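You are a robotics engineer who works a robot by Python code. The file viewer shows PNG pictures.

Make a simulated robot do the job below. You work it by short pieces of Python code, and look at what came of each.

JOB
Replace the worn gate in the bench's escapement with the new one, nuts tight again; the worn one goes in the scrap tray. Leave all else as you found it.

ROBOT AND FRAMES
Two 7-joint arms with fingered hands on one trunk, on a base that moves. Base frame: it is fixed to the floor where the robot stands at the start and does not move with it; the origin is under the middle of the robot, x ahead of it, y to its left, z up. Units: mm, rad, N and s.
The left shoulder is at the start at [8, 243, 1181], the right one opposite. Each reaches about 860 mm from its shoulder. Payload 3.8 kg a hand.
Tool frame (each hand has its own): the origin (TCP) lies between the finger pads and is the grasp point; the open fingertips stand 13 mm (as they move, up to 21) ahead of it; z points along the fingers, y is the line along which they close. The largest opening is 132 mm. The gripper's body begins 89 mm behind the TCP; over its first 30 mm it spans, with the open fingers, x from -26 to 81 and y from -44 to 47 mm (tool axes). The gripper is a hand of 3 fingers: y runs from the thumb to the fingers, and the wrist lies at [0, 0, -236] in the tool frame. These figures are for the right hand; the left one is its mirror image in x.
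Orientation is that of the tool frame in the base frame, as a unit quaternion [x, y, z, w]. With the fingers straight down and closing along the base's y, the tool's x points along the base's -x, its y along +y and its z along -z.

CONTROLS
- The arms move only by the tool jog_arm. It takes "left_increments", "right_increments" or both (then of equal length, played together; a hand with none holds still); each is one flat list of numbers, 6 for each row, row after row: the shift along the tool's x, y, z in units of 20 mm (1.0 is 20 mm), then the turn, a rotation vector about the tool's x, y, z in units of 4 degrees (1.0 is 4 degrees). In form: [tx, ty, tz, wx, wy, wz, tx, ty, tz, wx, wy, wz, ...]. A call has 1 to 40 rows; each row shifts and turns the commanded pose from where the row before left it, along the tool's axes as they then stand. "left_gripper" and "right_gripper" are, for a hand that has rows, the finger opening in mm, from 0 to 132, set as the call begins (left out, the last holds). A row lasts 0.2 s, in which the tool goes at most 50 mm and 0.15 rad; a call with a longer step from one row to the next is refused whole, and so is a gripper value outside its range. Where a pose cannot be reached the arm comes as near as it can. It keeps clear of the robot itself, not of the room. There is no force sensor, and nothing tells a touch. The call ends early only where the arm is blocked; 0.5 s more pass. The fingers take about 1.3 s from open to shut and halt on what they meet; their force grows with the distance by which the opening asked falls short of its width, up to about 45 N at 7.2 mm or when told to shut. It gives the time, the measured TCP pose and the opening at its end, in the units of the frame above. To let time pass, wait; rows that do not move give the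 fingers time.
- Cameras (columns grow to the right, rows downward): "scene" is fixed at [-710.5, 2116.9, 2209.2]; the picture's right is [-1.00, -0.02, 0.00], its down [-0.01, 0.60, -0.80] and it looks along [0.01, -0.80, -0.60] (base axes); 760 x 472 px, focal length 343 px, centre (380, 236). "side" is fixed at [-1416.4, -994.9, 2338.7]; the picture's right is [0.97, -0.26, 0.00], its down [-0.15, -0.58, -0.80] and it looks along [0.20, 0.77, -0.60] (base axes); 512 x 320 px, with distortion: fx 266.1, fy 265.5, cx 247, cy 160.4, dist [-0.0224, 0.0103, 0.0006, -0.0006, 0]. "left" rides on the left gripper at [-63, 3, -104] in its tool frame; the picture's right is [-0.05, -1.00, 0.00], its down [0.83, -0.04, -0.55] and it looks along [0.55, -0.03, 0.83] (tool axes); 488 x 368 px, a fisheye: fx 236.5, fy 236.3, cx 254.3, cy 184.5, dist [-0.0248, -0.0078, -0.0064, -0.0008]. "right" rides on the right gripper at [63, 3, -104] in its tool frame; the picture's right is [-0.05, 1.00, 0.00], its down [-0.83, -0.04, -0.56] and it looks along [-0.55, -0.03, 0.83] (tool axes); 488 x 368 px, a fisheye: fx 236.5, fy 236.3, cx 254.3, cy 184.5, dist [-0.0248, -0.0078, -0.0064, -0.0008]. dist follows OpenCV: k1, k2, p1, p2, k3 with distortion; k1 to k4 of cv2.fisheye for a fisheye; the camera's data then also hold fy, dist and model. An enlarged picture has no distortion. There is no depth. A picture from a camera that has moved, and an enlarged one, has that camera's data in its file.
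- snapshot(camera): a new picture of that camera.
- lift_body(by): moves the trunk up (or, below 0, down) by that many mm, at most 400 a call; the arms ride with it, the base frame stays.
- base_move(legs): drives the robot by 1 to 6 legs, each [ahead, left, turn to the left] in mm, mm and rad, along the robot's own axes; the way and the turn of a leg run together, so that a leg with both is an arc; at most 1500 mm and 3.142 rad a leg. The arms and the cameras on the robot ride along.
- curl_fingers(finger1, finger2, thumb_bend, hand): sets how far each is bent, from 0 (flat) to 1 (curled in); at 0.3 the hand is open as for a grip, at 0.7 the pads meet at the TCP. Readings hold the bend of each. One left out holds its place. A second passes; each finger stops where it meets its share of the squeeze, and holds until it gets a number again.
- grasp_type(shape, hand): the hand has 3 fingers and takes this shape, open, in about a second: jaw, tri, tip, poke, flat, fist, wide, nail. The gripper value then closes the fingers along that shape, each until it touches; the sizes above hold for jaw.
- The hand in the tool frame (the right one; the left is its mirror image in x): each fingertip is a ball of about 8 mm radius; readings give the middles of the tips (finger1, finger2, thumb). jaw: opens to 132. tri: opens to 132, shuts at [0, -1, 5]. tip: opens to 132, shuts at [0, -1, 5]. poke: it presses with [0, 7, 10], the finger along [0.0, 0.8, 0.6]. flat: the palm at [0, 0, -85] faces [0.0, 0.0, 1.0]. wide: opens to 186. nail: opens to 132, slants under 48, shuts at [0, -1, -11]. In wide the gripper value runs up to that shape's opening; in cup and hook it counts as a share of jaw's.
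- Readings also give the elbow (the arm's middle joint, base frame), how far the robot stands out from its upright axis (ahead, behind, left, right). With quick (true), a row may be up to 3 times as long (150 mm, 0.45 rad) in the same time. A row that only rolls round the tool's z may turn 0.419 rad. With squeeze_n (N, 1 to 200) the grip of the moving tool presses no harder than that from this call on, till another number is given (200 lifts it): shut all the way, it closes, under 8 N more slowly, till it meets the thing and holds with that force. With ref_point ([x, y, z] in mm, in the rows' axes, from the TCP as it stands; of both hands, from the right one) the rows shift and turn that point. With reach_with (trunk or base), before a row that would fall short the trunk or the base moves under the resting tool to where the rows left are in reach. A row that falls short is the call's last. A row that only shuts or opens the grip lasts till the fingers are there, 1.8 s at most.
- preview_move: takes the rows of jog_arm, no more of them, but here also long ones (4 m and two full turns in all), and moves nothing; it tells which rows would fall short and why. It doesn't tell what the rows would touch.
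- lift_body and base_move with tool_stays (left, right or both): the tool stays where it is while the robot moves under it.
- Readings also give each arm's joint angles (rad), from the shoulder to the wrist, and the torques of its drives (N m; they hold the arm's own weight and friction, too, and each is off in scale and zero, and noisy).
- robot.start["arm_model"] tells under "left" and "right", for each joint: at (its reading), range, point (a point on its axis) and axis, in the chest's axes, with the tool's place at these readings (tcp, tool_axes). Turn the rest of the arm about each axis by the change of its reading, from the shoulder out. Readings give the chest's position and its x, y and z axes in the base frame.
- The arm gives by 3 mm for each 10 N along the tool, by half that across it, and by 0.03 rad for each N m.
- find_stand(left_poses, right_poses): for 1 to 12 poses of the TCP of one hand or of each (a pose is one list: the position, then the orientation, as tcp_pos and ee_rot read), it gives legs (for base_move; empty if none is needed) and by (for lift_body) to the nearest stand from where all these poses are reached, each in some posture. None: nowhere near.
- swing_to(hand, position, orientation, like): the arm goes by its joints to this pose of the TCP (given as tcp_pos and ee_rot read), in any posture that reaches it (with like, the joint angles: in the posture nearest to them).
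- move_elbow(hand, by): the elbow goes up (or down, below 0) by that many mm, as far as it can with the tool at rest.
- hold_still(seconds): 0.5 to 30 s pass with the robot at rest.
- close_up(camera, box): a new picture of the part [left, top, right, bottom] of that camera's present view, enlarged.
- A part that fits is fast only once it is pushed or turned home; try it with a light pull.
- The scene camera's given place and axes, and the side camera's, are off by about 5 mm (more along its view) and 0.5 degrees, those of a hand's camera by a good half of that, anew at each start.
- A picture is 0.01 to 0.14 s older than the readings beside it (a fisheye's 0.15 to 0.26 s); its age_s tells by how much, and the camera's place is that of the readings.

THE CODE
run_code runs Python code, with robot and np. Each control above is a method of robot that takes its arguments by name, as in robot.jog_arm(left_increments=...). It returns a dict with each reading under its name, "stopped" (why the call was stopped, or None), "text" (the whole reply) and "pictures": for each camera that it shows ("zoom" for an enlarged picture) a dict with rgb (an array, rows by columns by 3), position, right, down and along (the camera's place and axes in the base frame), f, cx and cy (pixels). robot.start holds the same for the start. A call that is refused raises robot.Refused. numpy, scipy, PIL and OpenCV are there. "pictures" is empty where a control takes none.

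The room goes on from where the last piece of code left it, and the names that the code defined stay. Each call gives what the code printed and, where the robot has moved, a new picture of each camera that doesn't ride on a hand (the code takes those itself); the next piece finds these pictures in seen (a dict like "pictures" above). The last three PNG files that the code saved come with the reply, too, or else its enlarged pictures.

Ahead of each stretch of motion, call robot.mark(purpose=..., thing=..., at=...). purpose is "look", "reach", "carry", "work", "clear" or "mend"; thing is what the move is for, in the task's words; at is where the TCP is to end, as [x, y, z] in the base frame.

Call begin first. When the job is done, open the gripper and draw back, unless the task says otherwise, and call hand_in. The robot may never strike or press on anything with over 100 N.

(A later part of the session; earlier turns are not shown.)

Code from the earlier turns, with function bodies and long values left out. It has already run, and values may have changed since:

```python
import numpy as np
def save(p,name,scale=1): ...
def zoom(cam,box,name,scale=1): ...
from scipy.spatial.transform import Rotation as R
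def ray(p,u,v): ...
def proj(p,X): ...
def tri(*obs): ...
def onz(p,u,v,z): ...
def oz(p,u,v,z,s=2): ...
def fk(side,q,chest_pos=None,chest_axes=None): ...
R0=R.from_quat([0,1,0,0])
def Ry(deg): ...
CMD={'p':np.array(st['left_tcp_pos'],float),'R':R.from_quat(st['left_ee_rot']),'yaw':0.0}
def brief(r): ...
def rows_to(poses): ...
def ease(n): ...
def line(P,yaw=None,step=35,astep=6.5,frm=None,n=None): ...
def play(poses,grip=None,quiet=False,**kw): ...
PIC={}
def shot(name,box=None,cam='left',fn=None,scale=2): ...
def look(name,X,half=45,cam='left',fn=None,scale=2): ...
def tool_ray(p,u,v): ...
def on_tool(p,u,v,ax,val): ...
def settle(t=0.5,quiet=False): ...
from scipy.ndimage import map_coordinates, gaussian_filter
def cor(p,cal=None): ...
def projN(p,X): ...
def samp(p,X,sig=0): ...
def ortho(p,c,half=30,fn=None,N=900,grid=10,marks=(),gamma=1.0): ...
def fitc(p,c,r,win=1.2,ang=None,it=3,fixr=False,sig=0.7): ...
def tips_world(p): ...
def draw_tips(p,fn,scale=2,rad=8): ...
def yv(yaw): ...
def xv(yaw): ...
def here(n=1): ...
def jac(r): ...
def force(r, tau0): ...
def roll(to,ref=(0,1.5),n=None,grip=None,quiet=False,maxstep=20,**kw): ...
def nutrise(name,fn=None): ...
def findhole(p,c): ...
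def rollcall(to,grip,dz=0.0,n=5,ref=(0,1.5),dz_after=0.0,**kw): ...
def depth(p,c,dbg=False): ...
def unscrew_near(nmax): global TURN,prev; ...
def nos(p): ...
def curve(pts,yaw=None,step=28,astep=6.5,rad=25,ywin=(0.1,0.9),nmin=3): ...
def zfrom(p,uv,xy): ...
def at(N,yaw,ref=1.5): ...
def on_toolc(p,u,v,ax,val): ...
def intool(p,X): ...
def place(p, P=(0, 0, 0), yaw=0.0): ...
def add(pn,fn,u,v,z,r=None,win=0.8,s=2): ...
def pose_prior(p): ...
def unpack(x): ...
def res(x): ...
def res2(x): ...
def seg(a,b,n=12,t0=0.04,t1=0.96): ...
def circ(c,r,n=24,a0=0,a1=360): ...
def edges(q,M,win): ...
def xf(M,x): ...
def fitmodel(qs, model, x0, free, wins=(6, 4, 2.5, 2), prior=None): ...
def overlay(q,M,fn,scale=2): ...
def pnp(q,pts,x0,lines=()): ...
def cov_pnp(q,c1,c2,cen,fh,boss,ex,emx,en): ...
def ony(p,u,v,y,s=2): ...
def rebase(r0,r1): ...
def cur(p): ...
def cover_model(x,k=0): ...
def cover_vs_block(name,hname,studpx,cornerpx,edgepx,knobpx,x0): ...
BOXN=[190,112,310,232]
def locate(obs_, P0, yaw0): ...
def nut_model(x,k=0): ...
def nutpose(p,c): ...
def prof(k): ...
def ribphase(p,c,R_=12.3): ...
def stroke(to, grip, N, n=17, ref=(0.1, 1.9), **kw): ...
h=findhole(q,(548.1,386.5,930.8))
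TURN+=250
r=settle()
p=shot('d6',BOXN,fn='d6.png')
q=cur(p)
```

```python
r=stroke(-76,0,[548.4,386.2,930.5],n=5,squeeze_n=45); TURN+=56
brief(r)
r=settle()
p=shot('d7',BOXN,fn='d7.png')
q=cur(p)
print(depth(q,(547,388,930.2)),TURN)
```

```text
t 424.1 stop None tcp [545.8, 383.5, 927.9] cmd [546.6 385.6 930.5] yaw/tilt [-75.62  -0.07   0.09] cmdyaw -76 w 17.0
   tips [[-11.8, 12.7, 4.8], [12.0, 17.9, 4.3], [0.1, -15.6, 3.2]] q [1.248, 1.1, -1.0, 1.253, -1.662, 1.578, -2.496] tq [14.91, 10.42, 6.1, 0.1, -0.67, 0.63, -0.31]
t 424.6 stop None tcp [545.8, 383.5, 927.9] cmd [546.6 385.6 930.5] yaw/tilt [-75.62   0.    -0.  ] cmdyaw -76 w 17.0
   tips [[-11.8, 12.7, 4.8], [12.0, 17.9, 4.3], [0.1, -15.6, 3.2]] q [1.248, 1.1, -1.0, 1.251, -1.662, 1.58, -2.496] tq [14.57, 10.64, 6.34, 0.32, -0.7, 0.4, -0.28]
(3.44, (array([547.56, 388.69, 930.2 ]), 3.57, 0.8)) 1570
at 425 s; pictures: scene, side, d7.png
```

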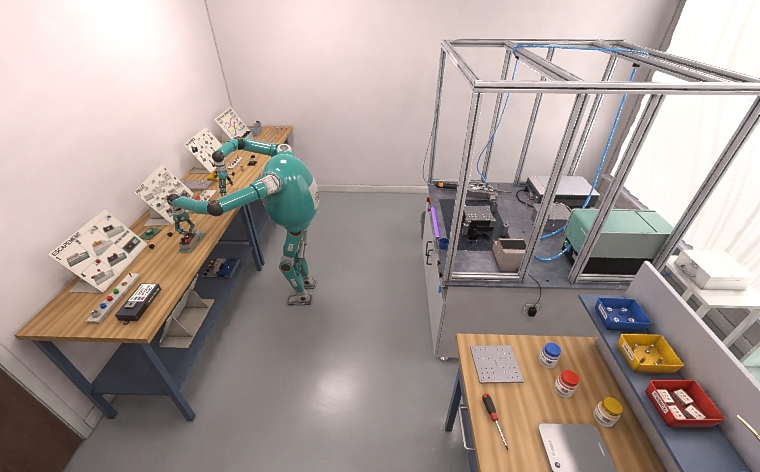

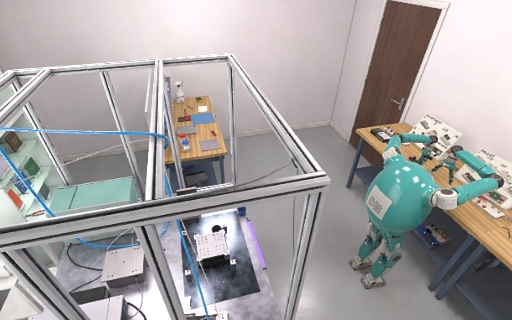

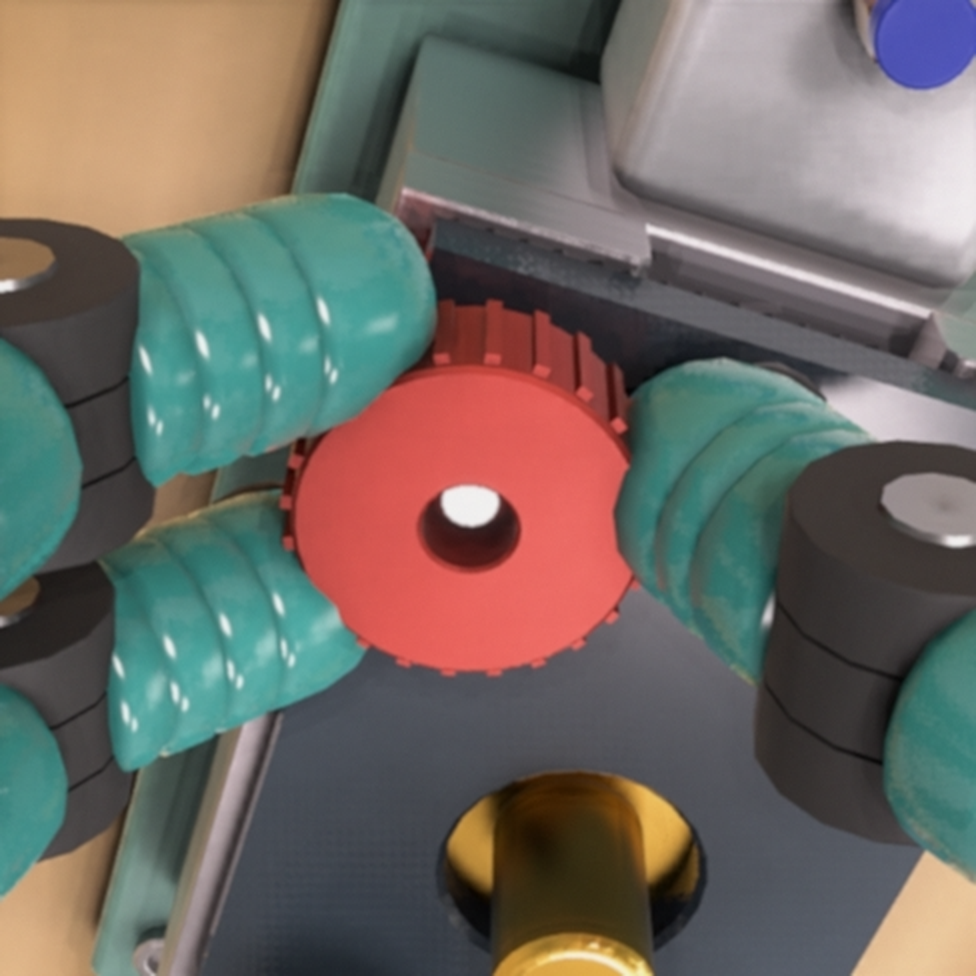

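```python
p=shot('card',[45,200,155,300],cam='scene',fn='card.png')
import types
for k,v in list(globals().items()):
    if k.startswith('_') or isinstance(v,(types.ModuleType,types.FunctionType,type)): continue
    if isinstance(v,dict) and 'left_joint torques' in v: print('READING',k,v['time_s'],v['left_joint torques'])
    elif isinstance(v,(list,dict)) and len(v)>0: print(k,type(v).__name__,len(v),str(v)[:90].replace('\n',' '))
for k in ['E1','E2','F0','F1']:
    p=PIC[k]; Rm=R.from_quat(p['rot']); print(k,p['tcp'],(Rm*R0.inv()).as_euler('zyx',degrees=True).round(1),p['rgb'].shape,p['f'],p['tips'].tolist())
save(PIC['E2'],'E2.png',2); save(PIC['F0'],'F0.png',2)
```

```text
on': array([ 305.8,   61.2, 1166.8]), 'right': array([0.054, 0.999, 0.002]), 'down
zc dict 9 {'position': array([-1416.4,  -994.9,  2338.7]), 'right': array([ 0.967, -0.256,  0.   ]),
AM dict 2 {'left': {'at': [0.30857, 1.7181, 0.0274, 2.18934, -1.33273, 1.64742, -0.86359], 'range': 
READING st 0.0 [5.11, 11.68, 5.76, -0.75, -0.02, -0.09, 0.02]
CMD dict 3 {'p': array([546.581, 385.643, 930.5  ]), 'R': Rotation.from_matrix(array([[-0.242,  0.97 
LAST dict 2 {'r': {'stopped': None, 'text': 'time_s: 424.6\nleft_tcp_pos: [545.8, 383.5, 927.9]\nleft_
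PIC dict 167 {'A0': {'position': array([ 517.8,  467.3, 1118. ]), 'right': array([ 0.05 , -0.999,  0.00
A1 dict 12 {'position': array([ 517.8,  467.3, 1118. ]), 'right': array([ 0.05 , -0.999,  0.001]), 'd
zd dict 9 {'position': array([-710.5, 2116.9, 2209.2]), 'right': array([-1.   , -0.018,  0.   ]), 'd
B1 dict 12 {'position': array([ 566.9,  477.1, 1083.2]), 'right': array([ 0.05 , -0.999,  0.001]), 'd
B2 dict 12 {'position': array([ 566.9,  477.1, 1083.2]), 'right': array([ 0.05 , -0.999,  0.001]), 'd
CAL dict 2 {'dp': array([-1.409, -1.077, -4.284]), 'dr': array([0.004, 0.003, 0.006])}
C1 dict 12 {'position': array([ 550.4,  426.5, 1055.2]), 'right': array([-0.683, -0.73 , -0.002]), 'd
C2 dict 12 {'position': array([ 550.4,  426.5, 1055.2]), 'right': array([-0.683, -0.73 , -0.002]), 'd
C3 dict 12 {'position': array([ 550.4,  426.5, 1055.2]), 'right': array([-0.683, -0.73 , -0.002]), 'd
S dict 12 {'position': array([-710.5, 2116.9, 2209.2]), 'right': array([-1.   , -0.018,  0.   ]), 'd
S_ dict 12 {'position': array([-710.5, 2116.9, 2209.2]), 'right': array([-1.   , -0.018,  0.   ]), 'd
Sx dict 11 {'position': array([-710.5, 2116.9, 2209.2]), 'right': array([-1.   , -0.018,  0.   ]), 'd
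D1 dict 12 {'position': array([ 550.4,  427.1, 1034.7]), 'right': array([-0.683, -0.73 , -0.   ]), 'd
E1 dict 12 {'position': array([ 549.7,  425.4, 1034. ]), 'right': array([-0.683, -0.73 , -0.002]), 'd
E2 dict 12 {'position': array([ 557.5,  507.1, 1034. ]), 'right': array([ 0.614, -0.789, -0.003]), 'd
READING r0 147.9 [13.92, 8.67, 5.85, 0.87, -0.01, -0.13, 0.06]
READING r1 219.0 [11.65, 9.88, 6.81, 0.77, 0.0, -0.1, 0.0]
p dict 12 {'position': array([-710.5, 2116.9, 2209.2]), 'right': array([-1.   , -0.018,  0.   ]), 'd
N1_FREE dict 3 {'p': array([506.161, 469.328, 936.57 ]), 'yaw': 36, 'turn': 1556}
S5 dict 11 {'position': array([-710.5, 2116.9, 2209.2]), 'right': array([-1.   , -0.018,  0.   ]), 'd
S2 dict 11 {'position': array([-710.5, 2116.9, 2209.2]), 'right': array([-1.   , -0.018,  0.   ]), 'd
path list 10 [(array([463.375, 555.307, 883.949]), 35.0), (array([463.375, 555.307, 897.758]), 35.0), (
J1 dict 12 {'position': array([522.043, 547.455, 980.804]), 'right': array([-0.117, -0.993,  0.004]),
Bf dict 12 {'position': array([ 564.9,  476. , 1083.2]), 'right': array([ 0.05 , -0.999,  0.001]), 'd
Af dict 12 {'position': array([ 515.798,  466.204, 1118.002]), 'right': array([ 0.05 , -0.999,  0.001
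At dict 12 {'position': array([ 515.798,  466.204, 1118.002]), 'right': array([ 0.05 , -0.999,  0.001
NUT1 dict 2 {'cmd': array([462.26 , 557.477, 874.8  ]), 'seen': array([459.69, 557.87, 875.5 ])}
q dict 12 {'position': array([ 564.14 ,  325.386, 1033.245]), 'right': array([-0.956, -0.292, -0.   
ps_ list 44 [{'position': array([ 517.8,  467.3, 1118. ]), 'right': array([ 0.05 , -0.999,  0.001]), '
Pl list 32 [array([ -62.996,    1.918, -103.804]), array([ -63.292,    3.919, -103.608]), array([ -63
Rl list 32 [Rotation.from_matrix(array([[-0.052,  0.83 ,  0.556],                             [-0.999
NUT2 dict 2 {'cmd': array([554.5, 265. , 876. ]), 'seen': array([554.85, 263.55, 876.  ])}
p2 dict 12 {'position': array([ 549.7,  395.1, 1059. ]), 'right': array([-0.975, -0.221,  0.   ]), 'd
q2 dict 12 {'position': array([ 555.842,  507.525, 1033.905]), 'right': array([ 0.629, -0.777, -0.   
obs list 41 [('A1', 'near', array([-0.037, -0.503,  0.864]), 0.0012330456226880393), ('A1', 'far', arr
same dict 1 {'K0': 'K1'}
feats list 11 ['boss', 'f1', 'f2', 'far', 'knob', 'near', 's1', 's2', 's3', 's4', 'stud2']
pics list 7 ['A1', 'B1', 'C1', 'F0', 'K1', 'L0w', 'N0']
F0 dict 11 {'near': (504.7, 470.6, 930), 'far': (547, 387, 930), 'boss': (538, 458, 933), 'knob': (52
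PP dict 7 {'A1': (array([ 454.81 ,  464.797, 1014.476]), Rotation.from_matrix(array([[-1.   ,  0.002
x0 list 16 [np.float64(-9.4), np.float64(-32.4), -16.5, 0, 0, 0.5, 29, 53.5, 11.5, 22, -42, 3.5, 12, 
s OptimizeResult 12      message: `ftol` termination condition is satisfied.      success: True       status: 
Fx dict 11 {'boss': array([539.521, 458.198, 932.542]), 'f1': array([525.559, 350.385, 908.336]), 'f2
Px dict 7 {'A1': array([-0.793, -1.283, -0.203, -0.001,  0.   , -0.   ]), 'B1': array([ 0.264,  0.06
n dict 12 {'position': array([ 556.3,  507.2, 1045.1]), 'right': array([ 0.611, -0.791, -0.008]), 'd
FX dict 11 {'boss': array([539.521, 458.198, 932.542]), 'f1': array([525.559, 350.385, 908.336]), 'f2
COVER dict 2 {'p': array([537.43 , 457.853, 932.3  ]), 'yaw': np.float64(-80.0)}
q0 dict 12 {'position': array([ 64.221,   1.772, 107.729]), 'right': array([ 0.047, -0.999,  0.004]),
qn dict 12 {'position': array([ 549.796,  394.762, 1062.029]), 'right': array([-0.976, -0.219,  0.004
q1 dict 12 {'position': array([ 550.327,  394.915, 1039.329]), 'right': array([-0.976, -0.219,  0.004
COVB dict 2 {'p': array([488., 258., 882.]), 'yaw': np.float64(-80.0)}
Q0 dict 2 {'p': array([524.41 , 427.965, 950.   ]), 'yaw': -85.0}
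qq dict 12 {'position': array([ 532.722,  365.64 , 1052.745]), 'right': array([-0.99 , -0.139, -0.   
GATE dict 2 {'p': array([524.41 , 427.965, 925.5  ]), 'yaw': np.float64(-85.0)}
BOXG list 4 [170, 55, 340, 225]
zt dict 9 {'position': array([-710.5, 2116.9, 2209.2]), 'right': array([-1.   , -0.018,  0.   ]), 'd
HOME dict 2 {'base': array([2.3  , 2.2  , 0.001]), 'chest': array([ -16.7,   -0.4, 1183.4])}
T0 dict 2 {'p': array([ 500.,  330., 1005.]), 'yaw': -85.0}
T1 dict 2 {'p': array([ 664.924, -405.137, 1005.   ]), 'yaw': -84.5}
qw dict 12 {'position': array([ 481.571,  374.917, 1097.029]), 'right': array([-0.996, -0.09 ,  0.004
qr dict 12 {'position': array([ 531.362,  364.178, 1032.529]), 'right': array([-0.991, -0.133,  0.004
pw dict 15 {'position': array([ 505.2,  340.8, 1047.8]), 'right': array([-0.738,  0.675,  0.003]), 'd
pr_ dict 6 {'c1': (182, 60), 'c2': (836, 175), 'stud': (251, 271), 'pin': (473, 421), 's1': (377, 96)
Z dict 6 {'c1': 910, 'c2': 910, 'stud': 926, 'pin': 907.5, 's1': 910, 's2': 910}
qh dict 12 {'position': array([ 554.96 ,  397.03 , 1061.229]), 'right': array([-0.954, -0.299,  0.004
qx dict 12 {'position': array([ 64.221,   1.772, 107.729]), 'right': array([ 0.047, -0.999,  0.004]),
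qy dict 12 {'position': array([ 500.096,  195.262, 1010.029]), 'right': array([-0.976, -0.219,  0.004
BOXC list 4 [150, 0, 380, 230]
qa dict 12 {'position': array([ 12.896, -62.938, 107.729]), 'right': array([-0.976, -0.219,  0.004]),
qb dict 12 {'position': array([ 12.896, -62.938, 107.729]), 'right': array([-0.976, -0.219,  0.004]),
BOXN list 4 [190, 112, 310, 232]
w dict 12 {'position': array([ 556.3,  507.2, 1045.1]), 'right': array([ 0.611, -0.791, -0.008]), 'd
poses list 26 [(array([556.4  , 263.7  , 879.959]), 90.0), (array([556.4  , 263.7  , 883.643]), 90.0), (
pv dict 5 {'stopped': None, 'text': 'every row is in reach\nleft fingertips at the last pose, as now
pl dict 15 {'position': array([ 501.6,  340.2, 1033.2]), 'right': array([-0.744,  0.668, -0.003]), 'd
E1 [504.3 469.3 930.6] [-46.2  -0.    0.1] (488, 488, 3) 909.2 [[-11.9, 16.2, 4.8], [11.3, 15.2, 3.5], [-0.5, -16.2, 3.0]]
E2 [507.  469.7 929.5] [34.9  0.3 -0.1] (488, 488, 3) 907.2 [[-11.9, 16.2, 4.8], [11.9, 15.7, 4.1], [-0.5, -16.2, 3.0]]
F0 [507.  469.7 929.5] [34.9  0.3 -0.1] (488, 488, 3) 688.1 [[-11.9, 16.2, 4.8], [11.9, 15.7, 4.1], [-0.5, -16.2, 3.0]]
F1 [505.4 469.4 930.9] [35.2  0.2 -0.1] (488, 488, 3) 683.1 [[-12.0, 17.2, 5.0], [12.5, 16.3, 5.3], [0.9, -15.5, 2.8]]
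at 425 s; pictures: card.png, E2.png, F0.png
```

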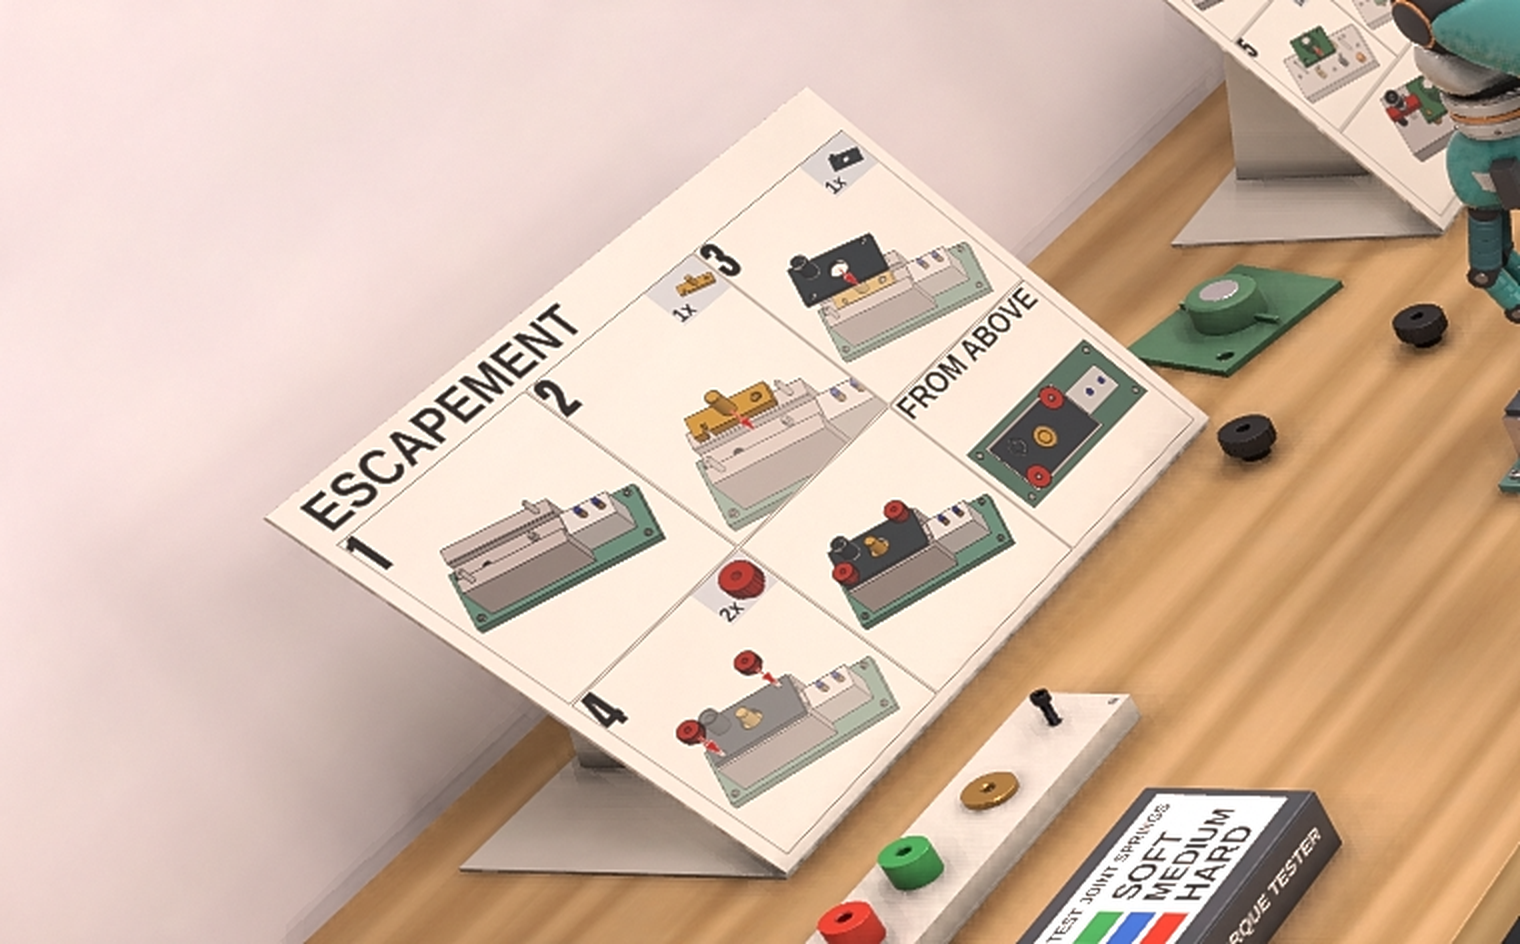

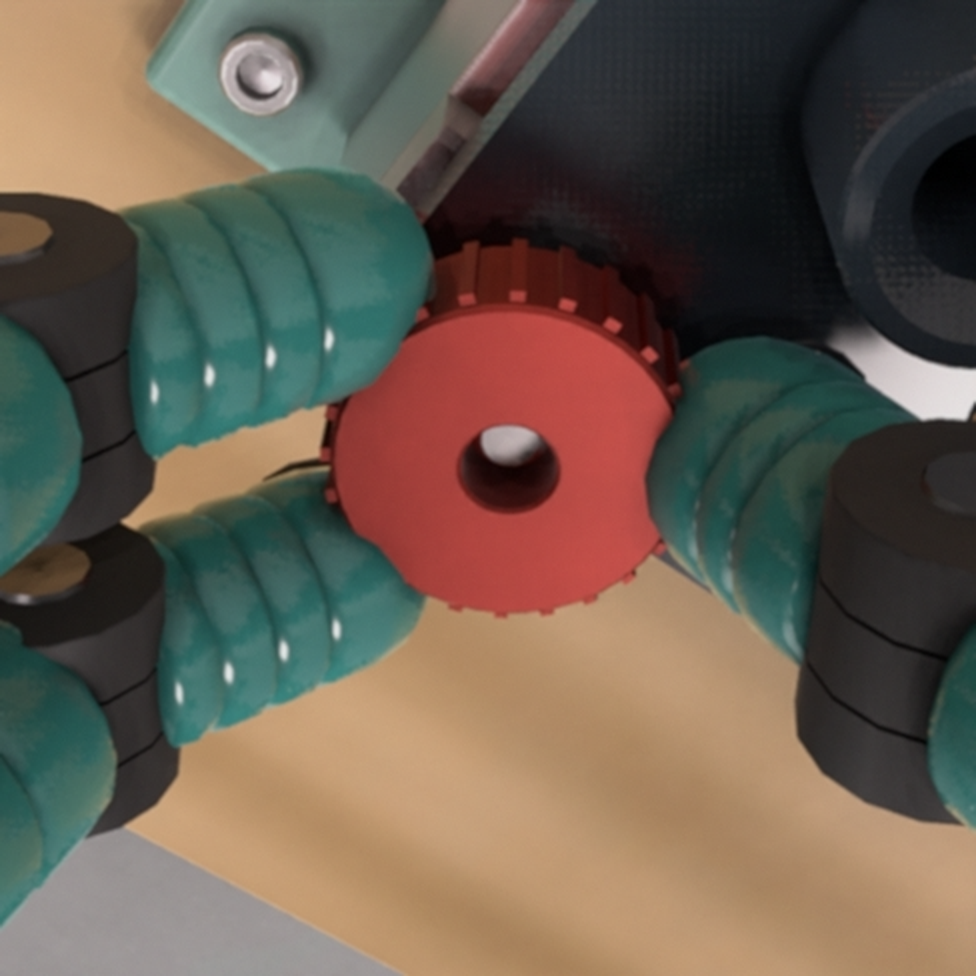

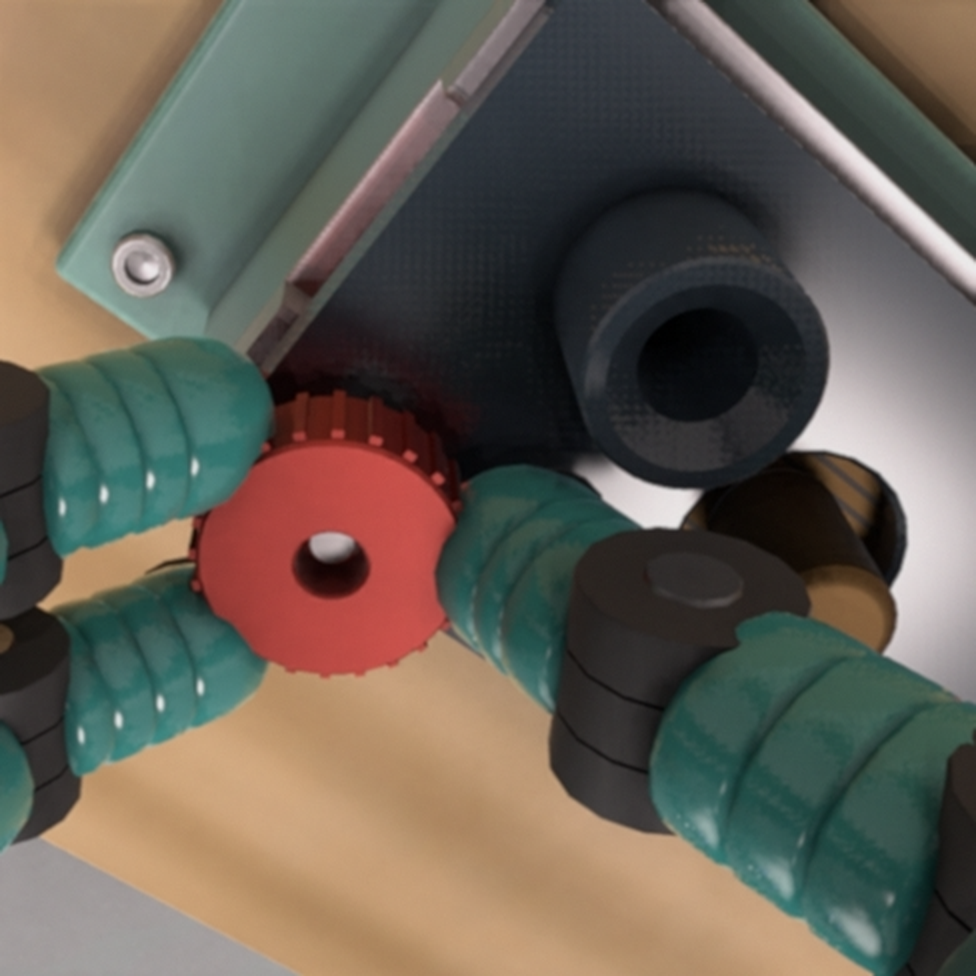

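```python
def dep2(k,top=0.0):
    q=place(PIC[k],np.array([0,0,930.0]),0.0)
    # find the nut's top: height from its outer radius, then the stud's depth
    best=None
    for dx in (-2,0,2):
        try: h=findhole(q,(dx,1.9,930.0))
        except Exception: continue
        if best is None or h[2]>best[2]: best=h
    c=best[0]; o=fitc(q,c,12.0,win=0.8)
    cam=cor(q)['position']; s=12.0/o[1]; c2=cam+(np.array(c)-cam)*s
    d=depth(q,c2)
    return d[0],d[1][1],d[1][2],round(c2[2],1)
for k,a in [('D1',0),('E1',0),('E2',81),('F1',163),('H_572',572),('H_654',654),('H_736',736),('K2',0),('L0',310),('L_620',620),('b5',-409),('b6',-1311),('b7',-1475),('b9',-1516),('b10',-1536),('b11',-1557),('b12',-1587),('b13',-1597),('d4',-620),('d5',-1264),('d6',-1514),('d7',-1570)]:
    try: print(k,a,dep2(k))
    except Exception as e: print(k,'fail',e)
```

```text
D1 0 (3.62, 3.51, 0.94, np.float64(929.8))
E1 0 (3.55, 3.52, 0.96, np.float64(930.4))
E2 81 (3.82, 3.52, 0.97, np.float64(930.3))
F1 163 (3.87, 3.49, 0.98, np.float64(930.2))
H_572 572 (5.15, 3.53, 0.99, np.float64(930.4))
H_654 654 (5.37, 3.53, 1.0, np.float64(930.3))
H_736 736 (5.54, 3.54, 1.0, np.float64(930.4))
K2 0 (3.61, 3.53, 0.8, np.float64(929.6))
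L0 310 (3.96, 3.24, 0.78, np.float64(933.5))
L_620 620 (4.78, 3.25, 0.73, np.float64(932.8))
b5 -409 (6.36, 3.52, 1.0, np.float64(930.8))
b6 -1311 (4.02, 3.51, 0.98, np.float64(929.5))
b7 -1475 (3.6, 3.53, 0.94, np.float64(930.6))
b9 -1516 (3.45, 3.46, 0.88, np.float64(931.5))
b10 -1536 (3.35, 3.52, 0.94, np.float64(930.0))
b11 -1557 (3.52, 3.52, 0.94, np.float64(930.0))
b12 -1587 (3.46, 3.42, 0.73, np.float64(933.0))
b13 -1597 (3.43, 3.44, 0.7, np.float64(932.4))
d4 -620 (5.81, 3.52, 0.8, np.float64(931.7))
d5 -1264 (4.04, 3.52, 0.8, np.float64(930.8))
d6 -1514 (3.4, 3.53, 0.94, np.float64(931.5))
d7 -1570 (3.44, 3.53, 0.81, np.float64(931.4))
at 425 s; pictures: none, as the robot has not moved
```

```python
print(robot.start['left_tcp_pos'] if 'left_tcp_pos' in robot.start else None, robot.start.get('left_width'))
robot.mark(purpose="clear",thing="draw back from the escapement",at=[440,390,1050])
p0=CMD['p'].copy()
r=play(here()+line(p0+[0,0,32],n=3),grip=33,quiet=True)
poses=curve([p0+[0,0,85],[440,390,1050]],yaw=-60,rad=45)
pv=robot.preview_move(left_increments=rows_to(poses)); print(pv['text'][:80])
assert 'every row' in pv['text']
r=play(poses,grip=100,squeeze_n=200)
r=settle()
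p=shot('e0w',fn='e0w.png')
p=look('e1',np.array([527,425,915]),62,fn='e1.png')
p=shot('e2',[160,205,220,265],cam='scene',fn='e2.png')
```

```text
[301.9, 387.0, 1029.1] 131.7
every row is in reach
left fingertips at the last pose, as now bent (base frame)
t 428.4 stop None tcp [439.6, 389.6, 1049.3] cmd [ 440.  390. 1050.] yaw/tilt [-60.16   0.03   0.41] cmdyaw -60.0 w 98.5
   tips [[-12.4, 58.5, 5.6], [12.0, 57.6, 4.9], [-0.6, -59.3, 3.2]] q [1.267, 1.454, -0.86, 1.738, -1.44, 1.752, -2.016] tq [10.63, 7.1, 6.4, -0.42, 0.07, 0.02, 0.04]
t 428.9 stop None tcp [439.8, 389.5, 1049.4] cmd [ 440.  390. 1050.] yaw/tilt [-60.16   0.18   0.37] cmdyaw -60.0 w 98.5
   tips [[-12.4, 58.5, 5.6], [12.0, 57.6, 4.9], [-0.6, -59.3, 3.2]] q [1.267, 1.452, -0.86, 1.735, -1.438, 1.754, -2.018] tq [10.55, 7.04, 6.44, -0.27, -0.01, -0.08, 0.0]
at 429 s; pictures: scene, side, e0w.png, e1.png, e2.png
```

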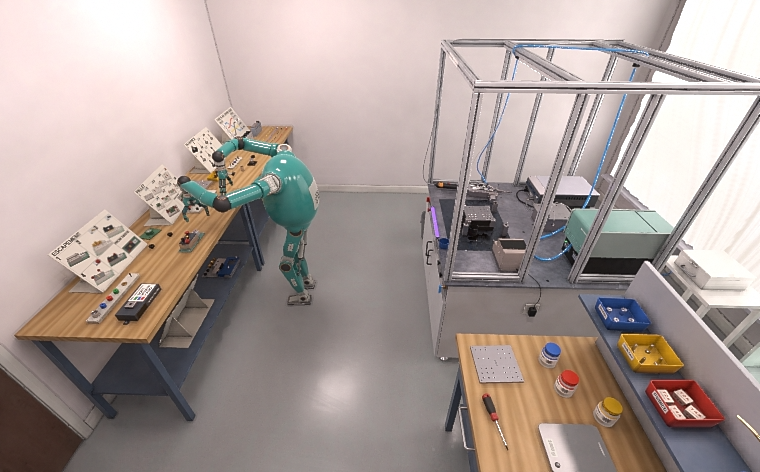

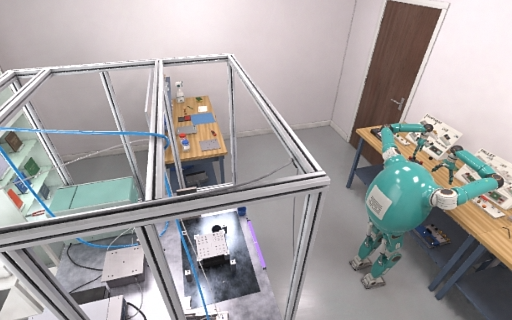

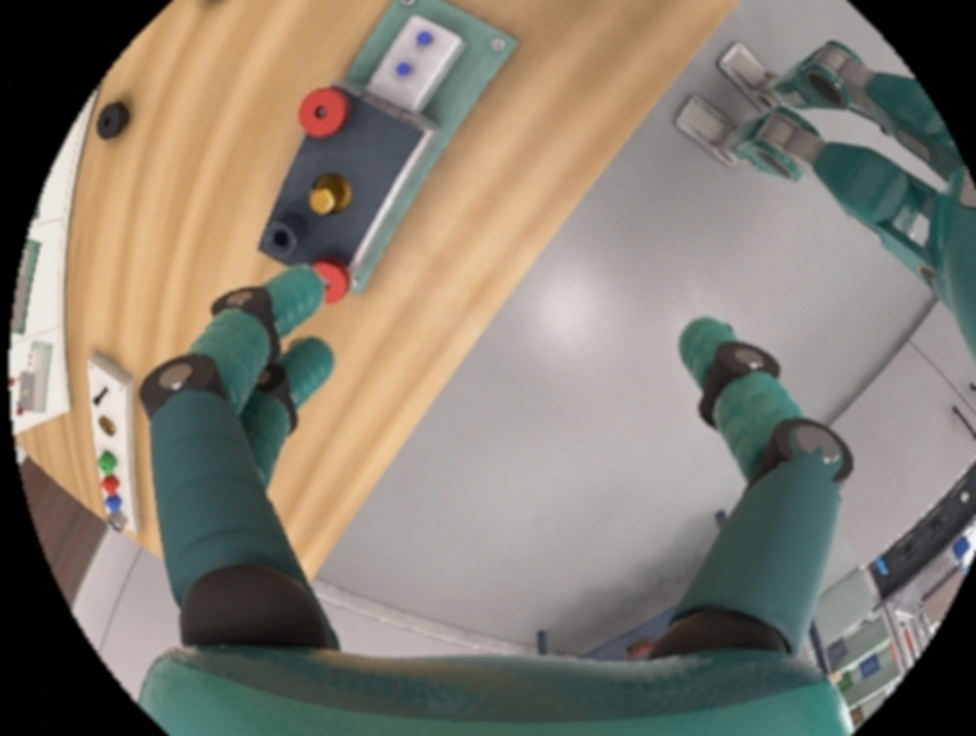

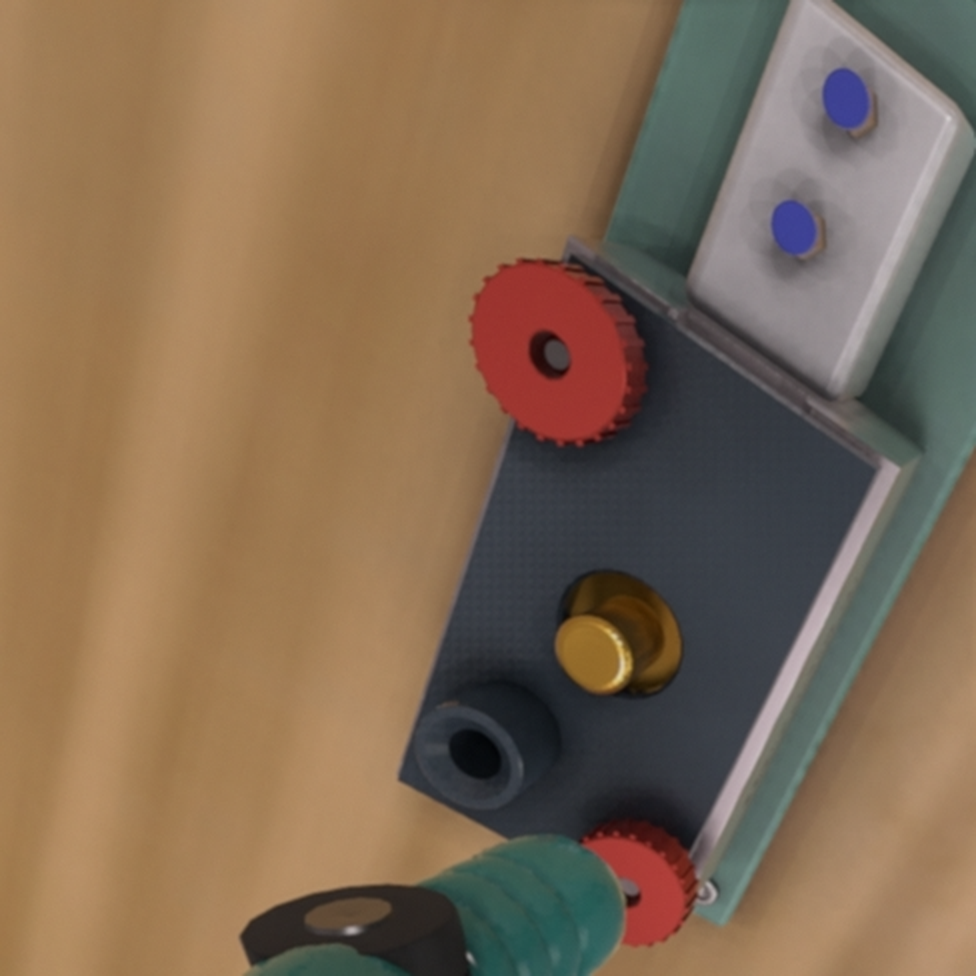

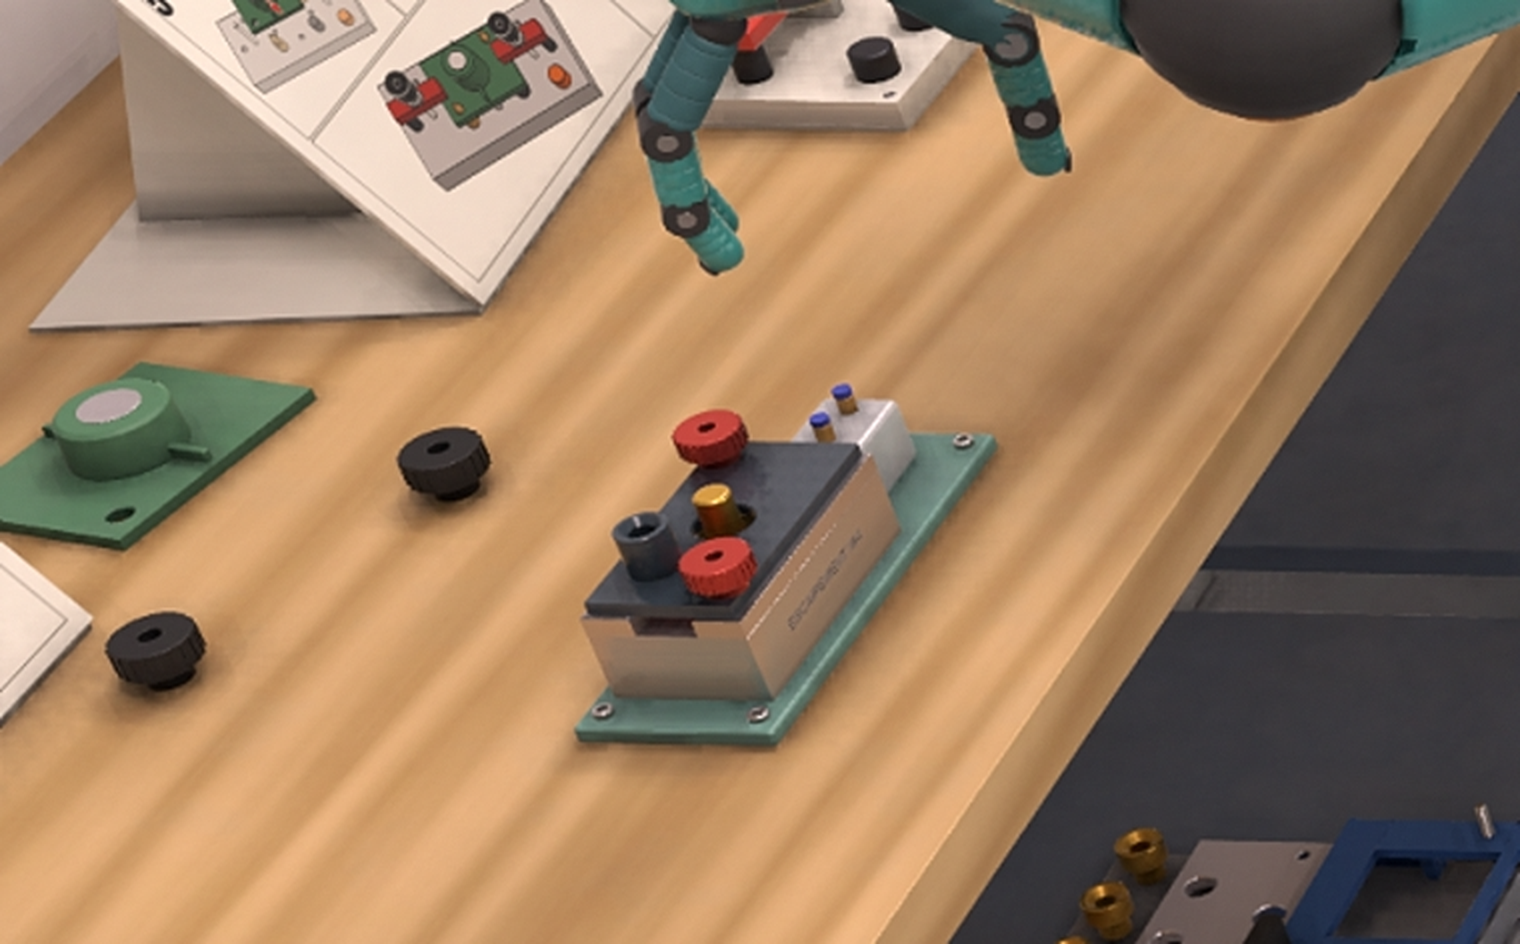

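```python
from PIL import Image
p=shot('f1',[185,150,245,210],cam='scene',fn='f1.png')
a=robot.start['pictures']['scene']['rgb'].astype(float); b=robot.snapshot(camera='scene')['pictures']['scene']['rgb'].astype(float)
b*=a.mean()/b.mean()
d=np.abs(gaussian_filter(a-b,(0.8,0.8,0))).max(-1)
im=np.hstack([a[90:350,10:330],np.clip(b[90:350,10:330],0,255),np.repeat(np.clip(d[90:350,10:330,None]*5,0,255),3,-1)]).astype(np.uint8)
Image.fromarray(im).resize((im.shape[1]*2,im.shape[0]*2),Image.LANCZOS).save('diff.png')
pr=robot.snapshot(camera='right')['pictures']['right']; save(pr,'r.png',2)
```

```text
at 429 s; pictures: f1.png, diff.png, r.png
```

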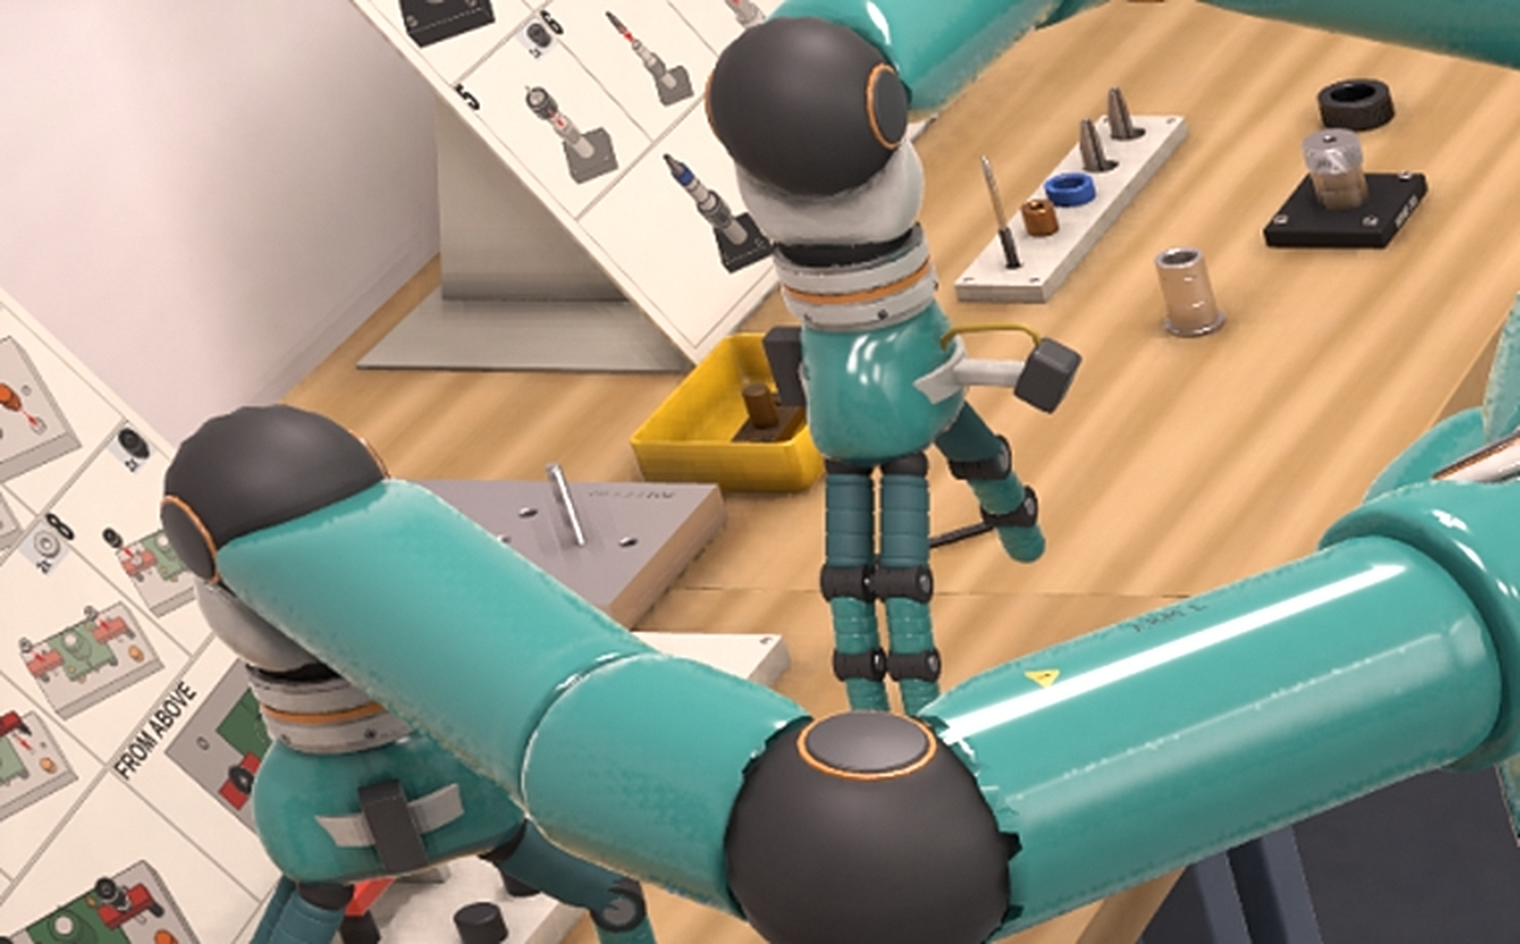

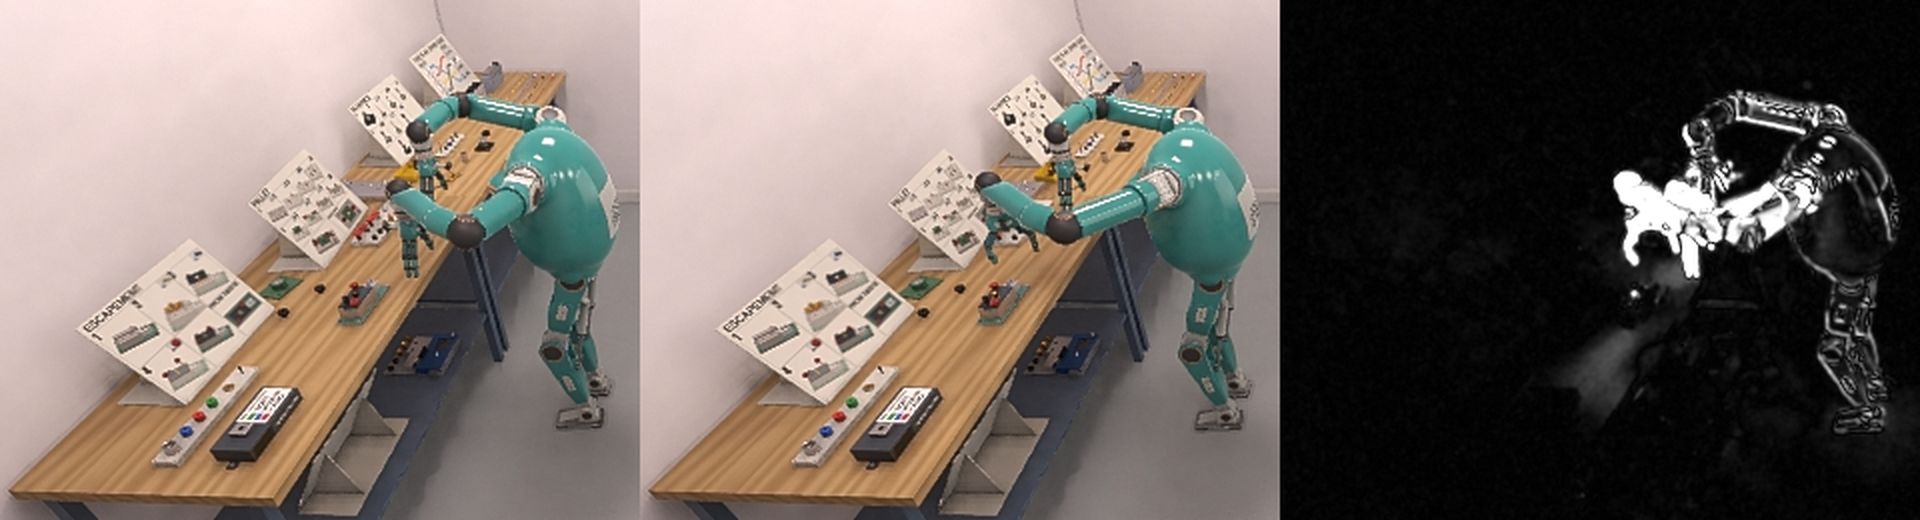

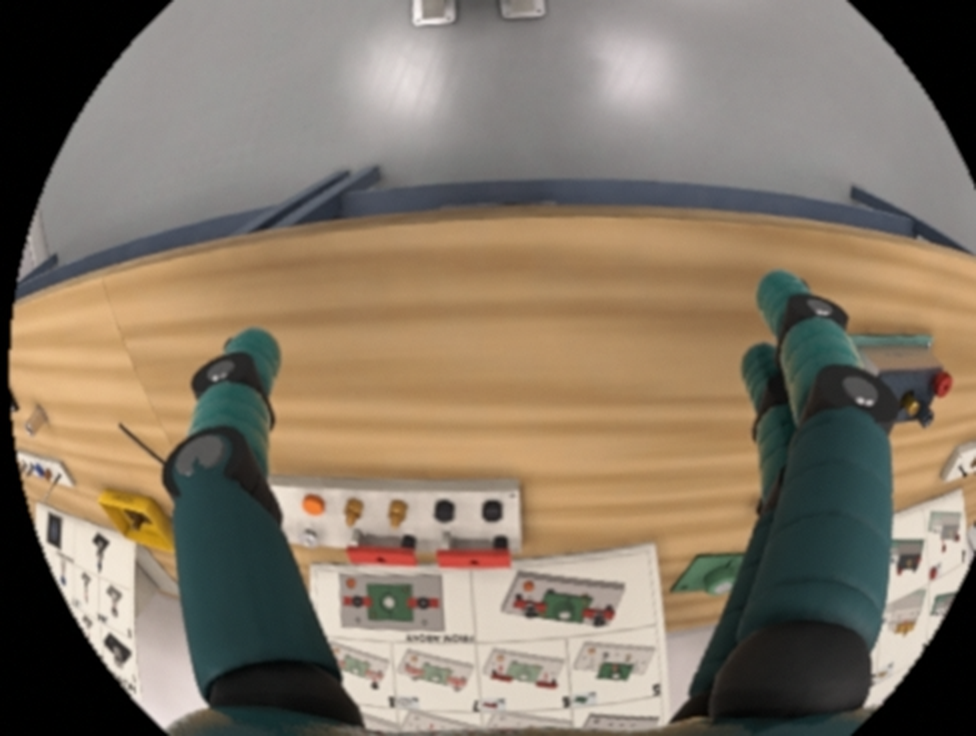

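Request:
hand_in()

```text
Handed in.
```

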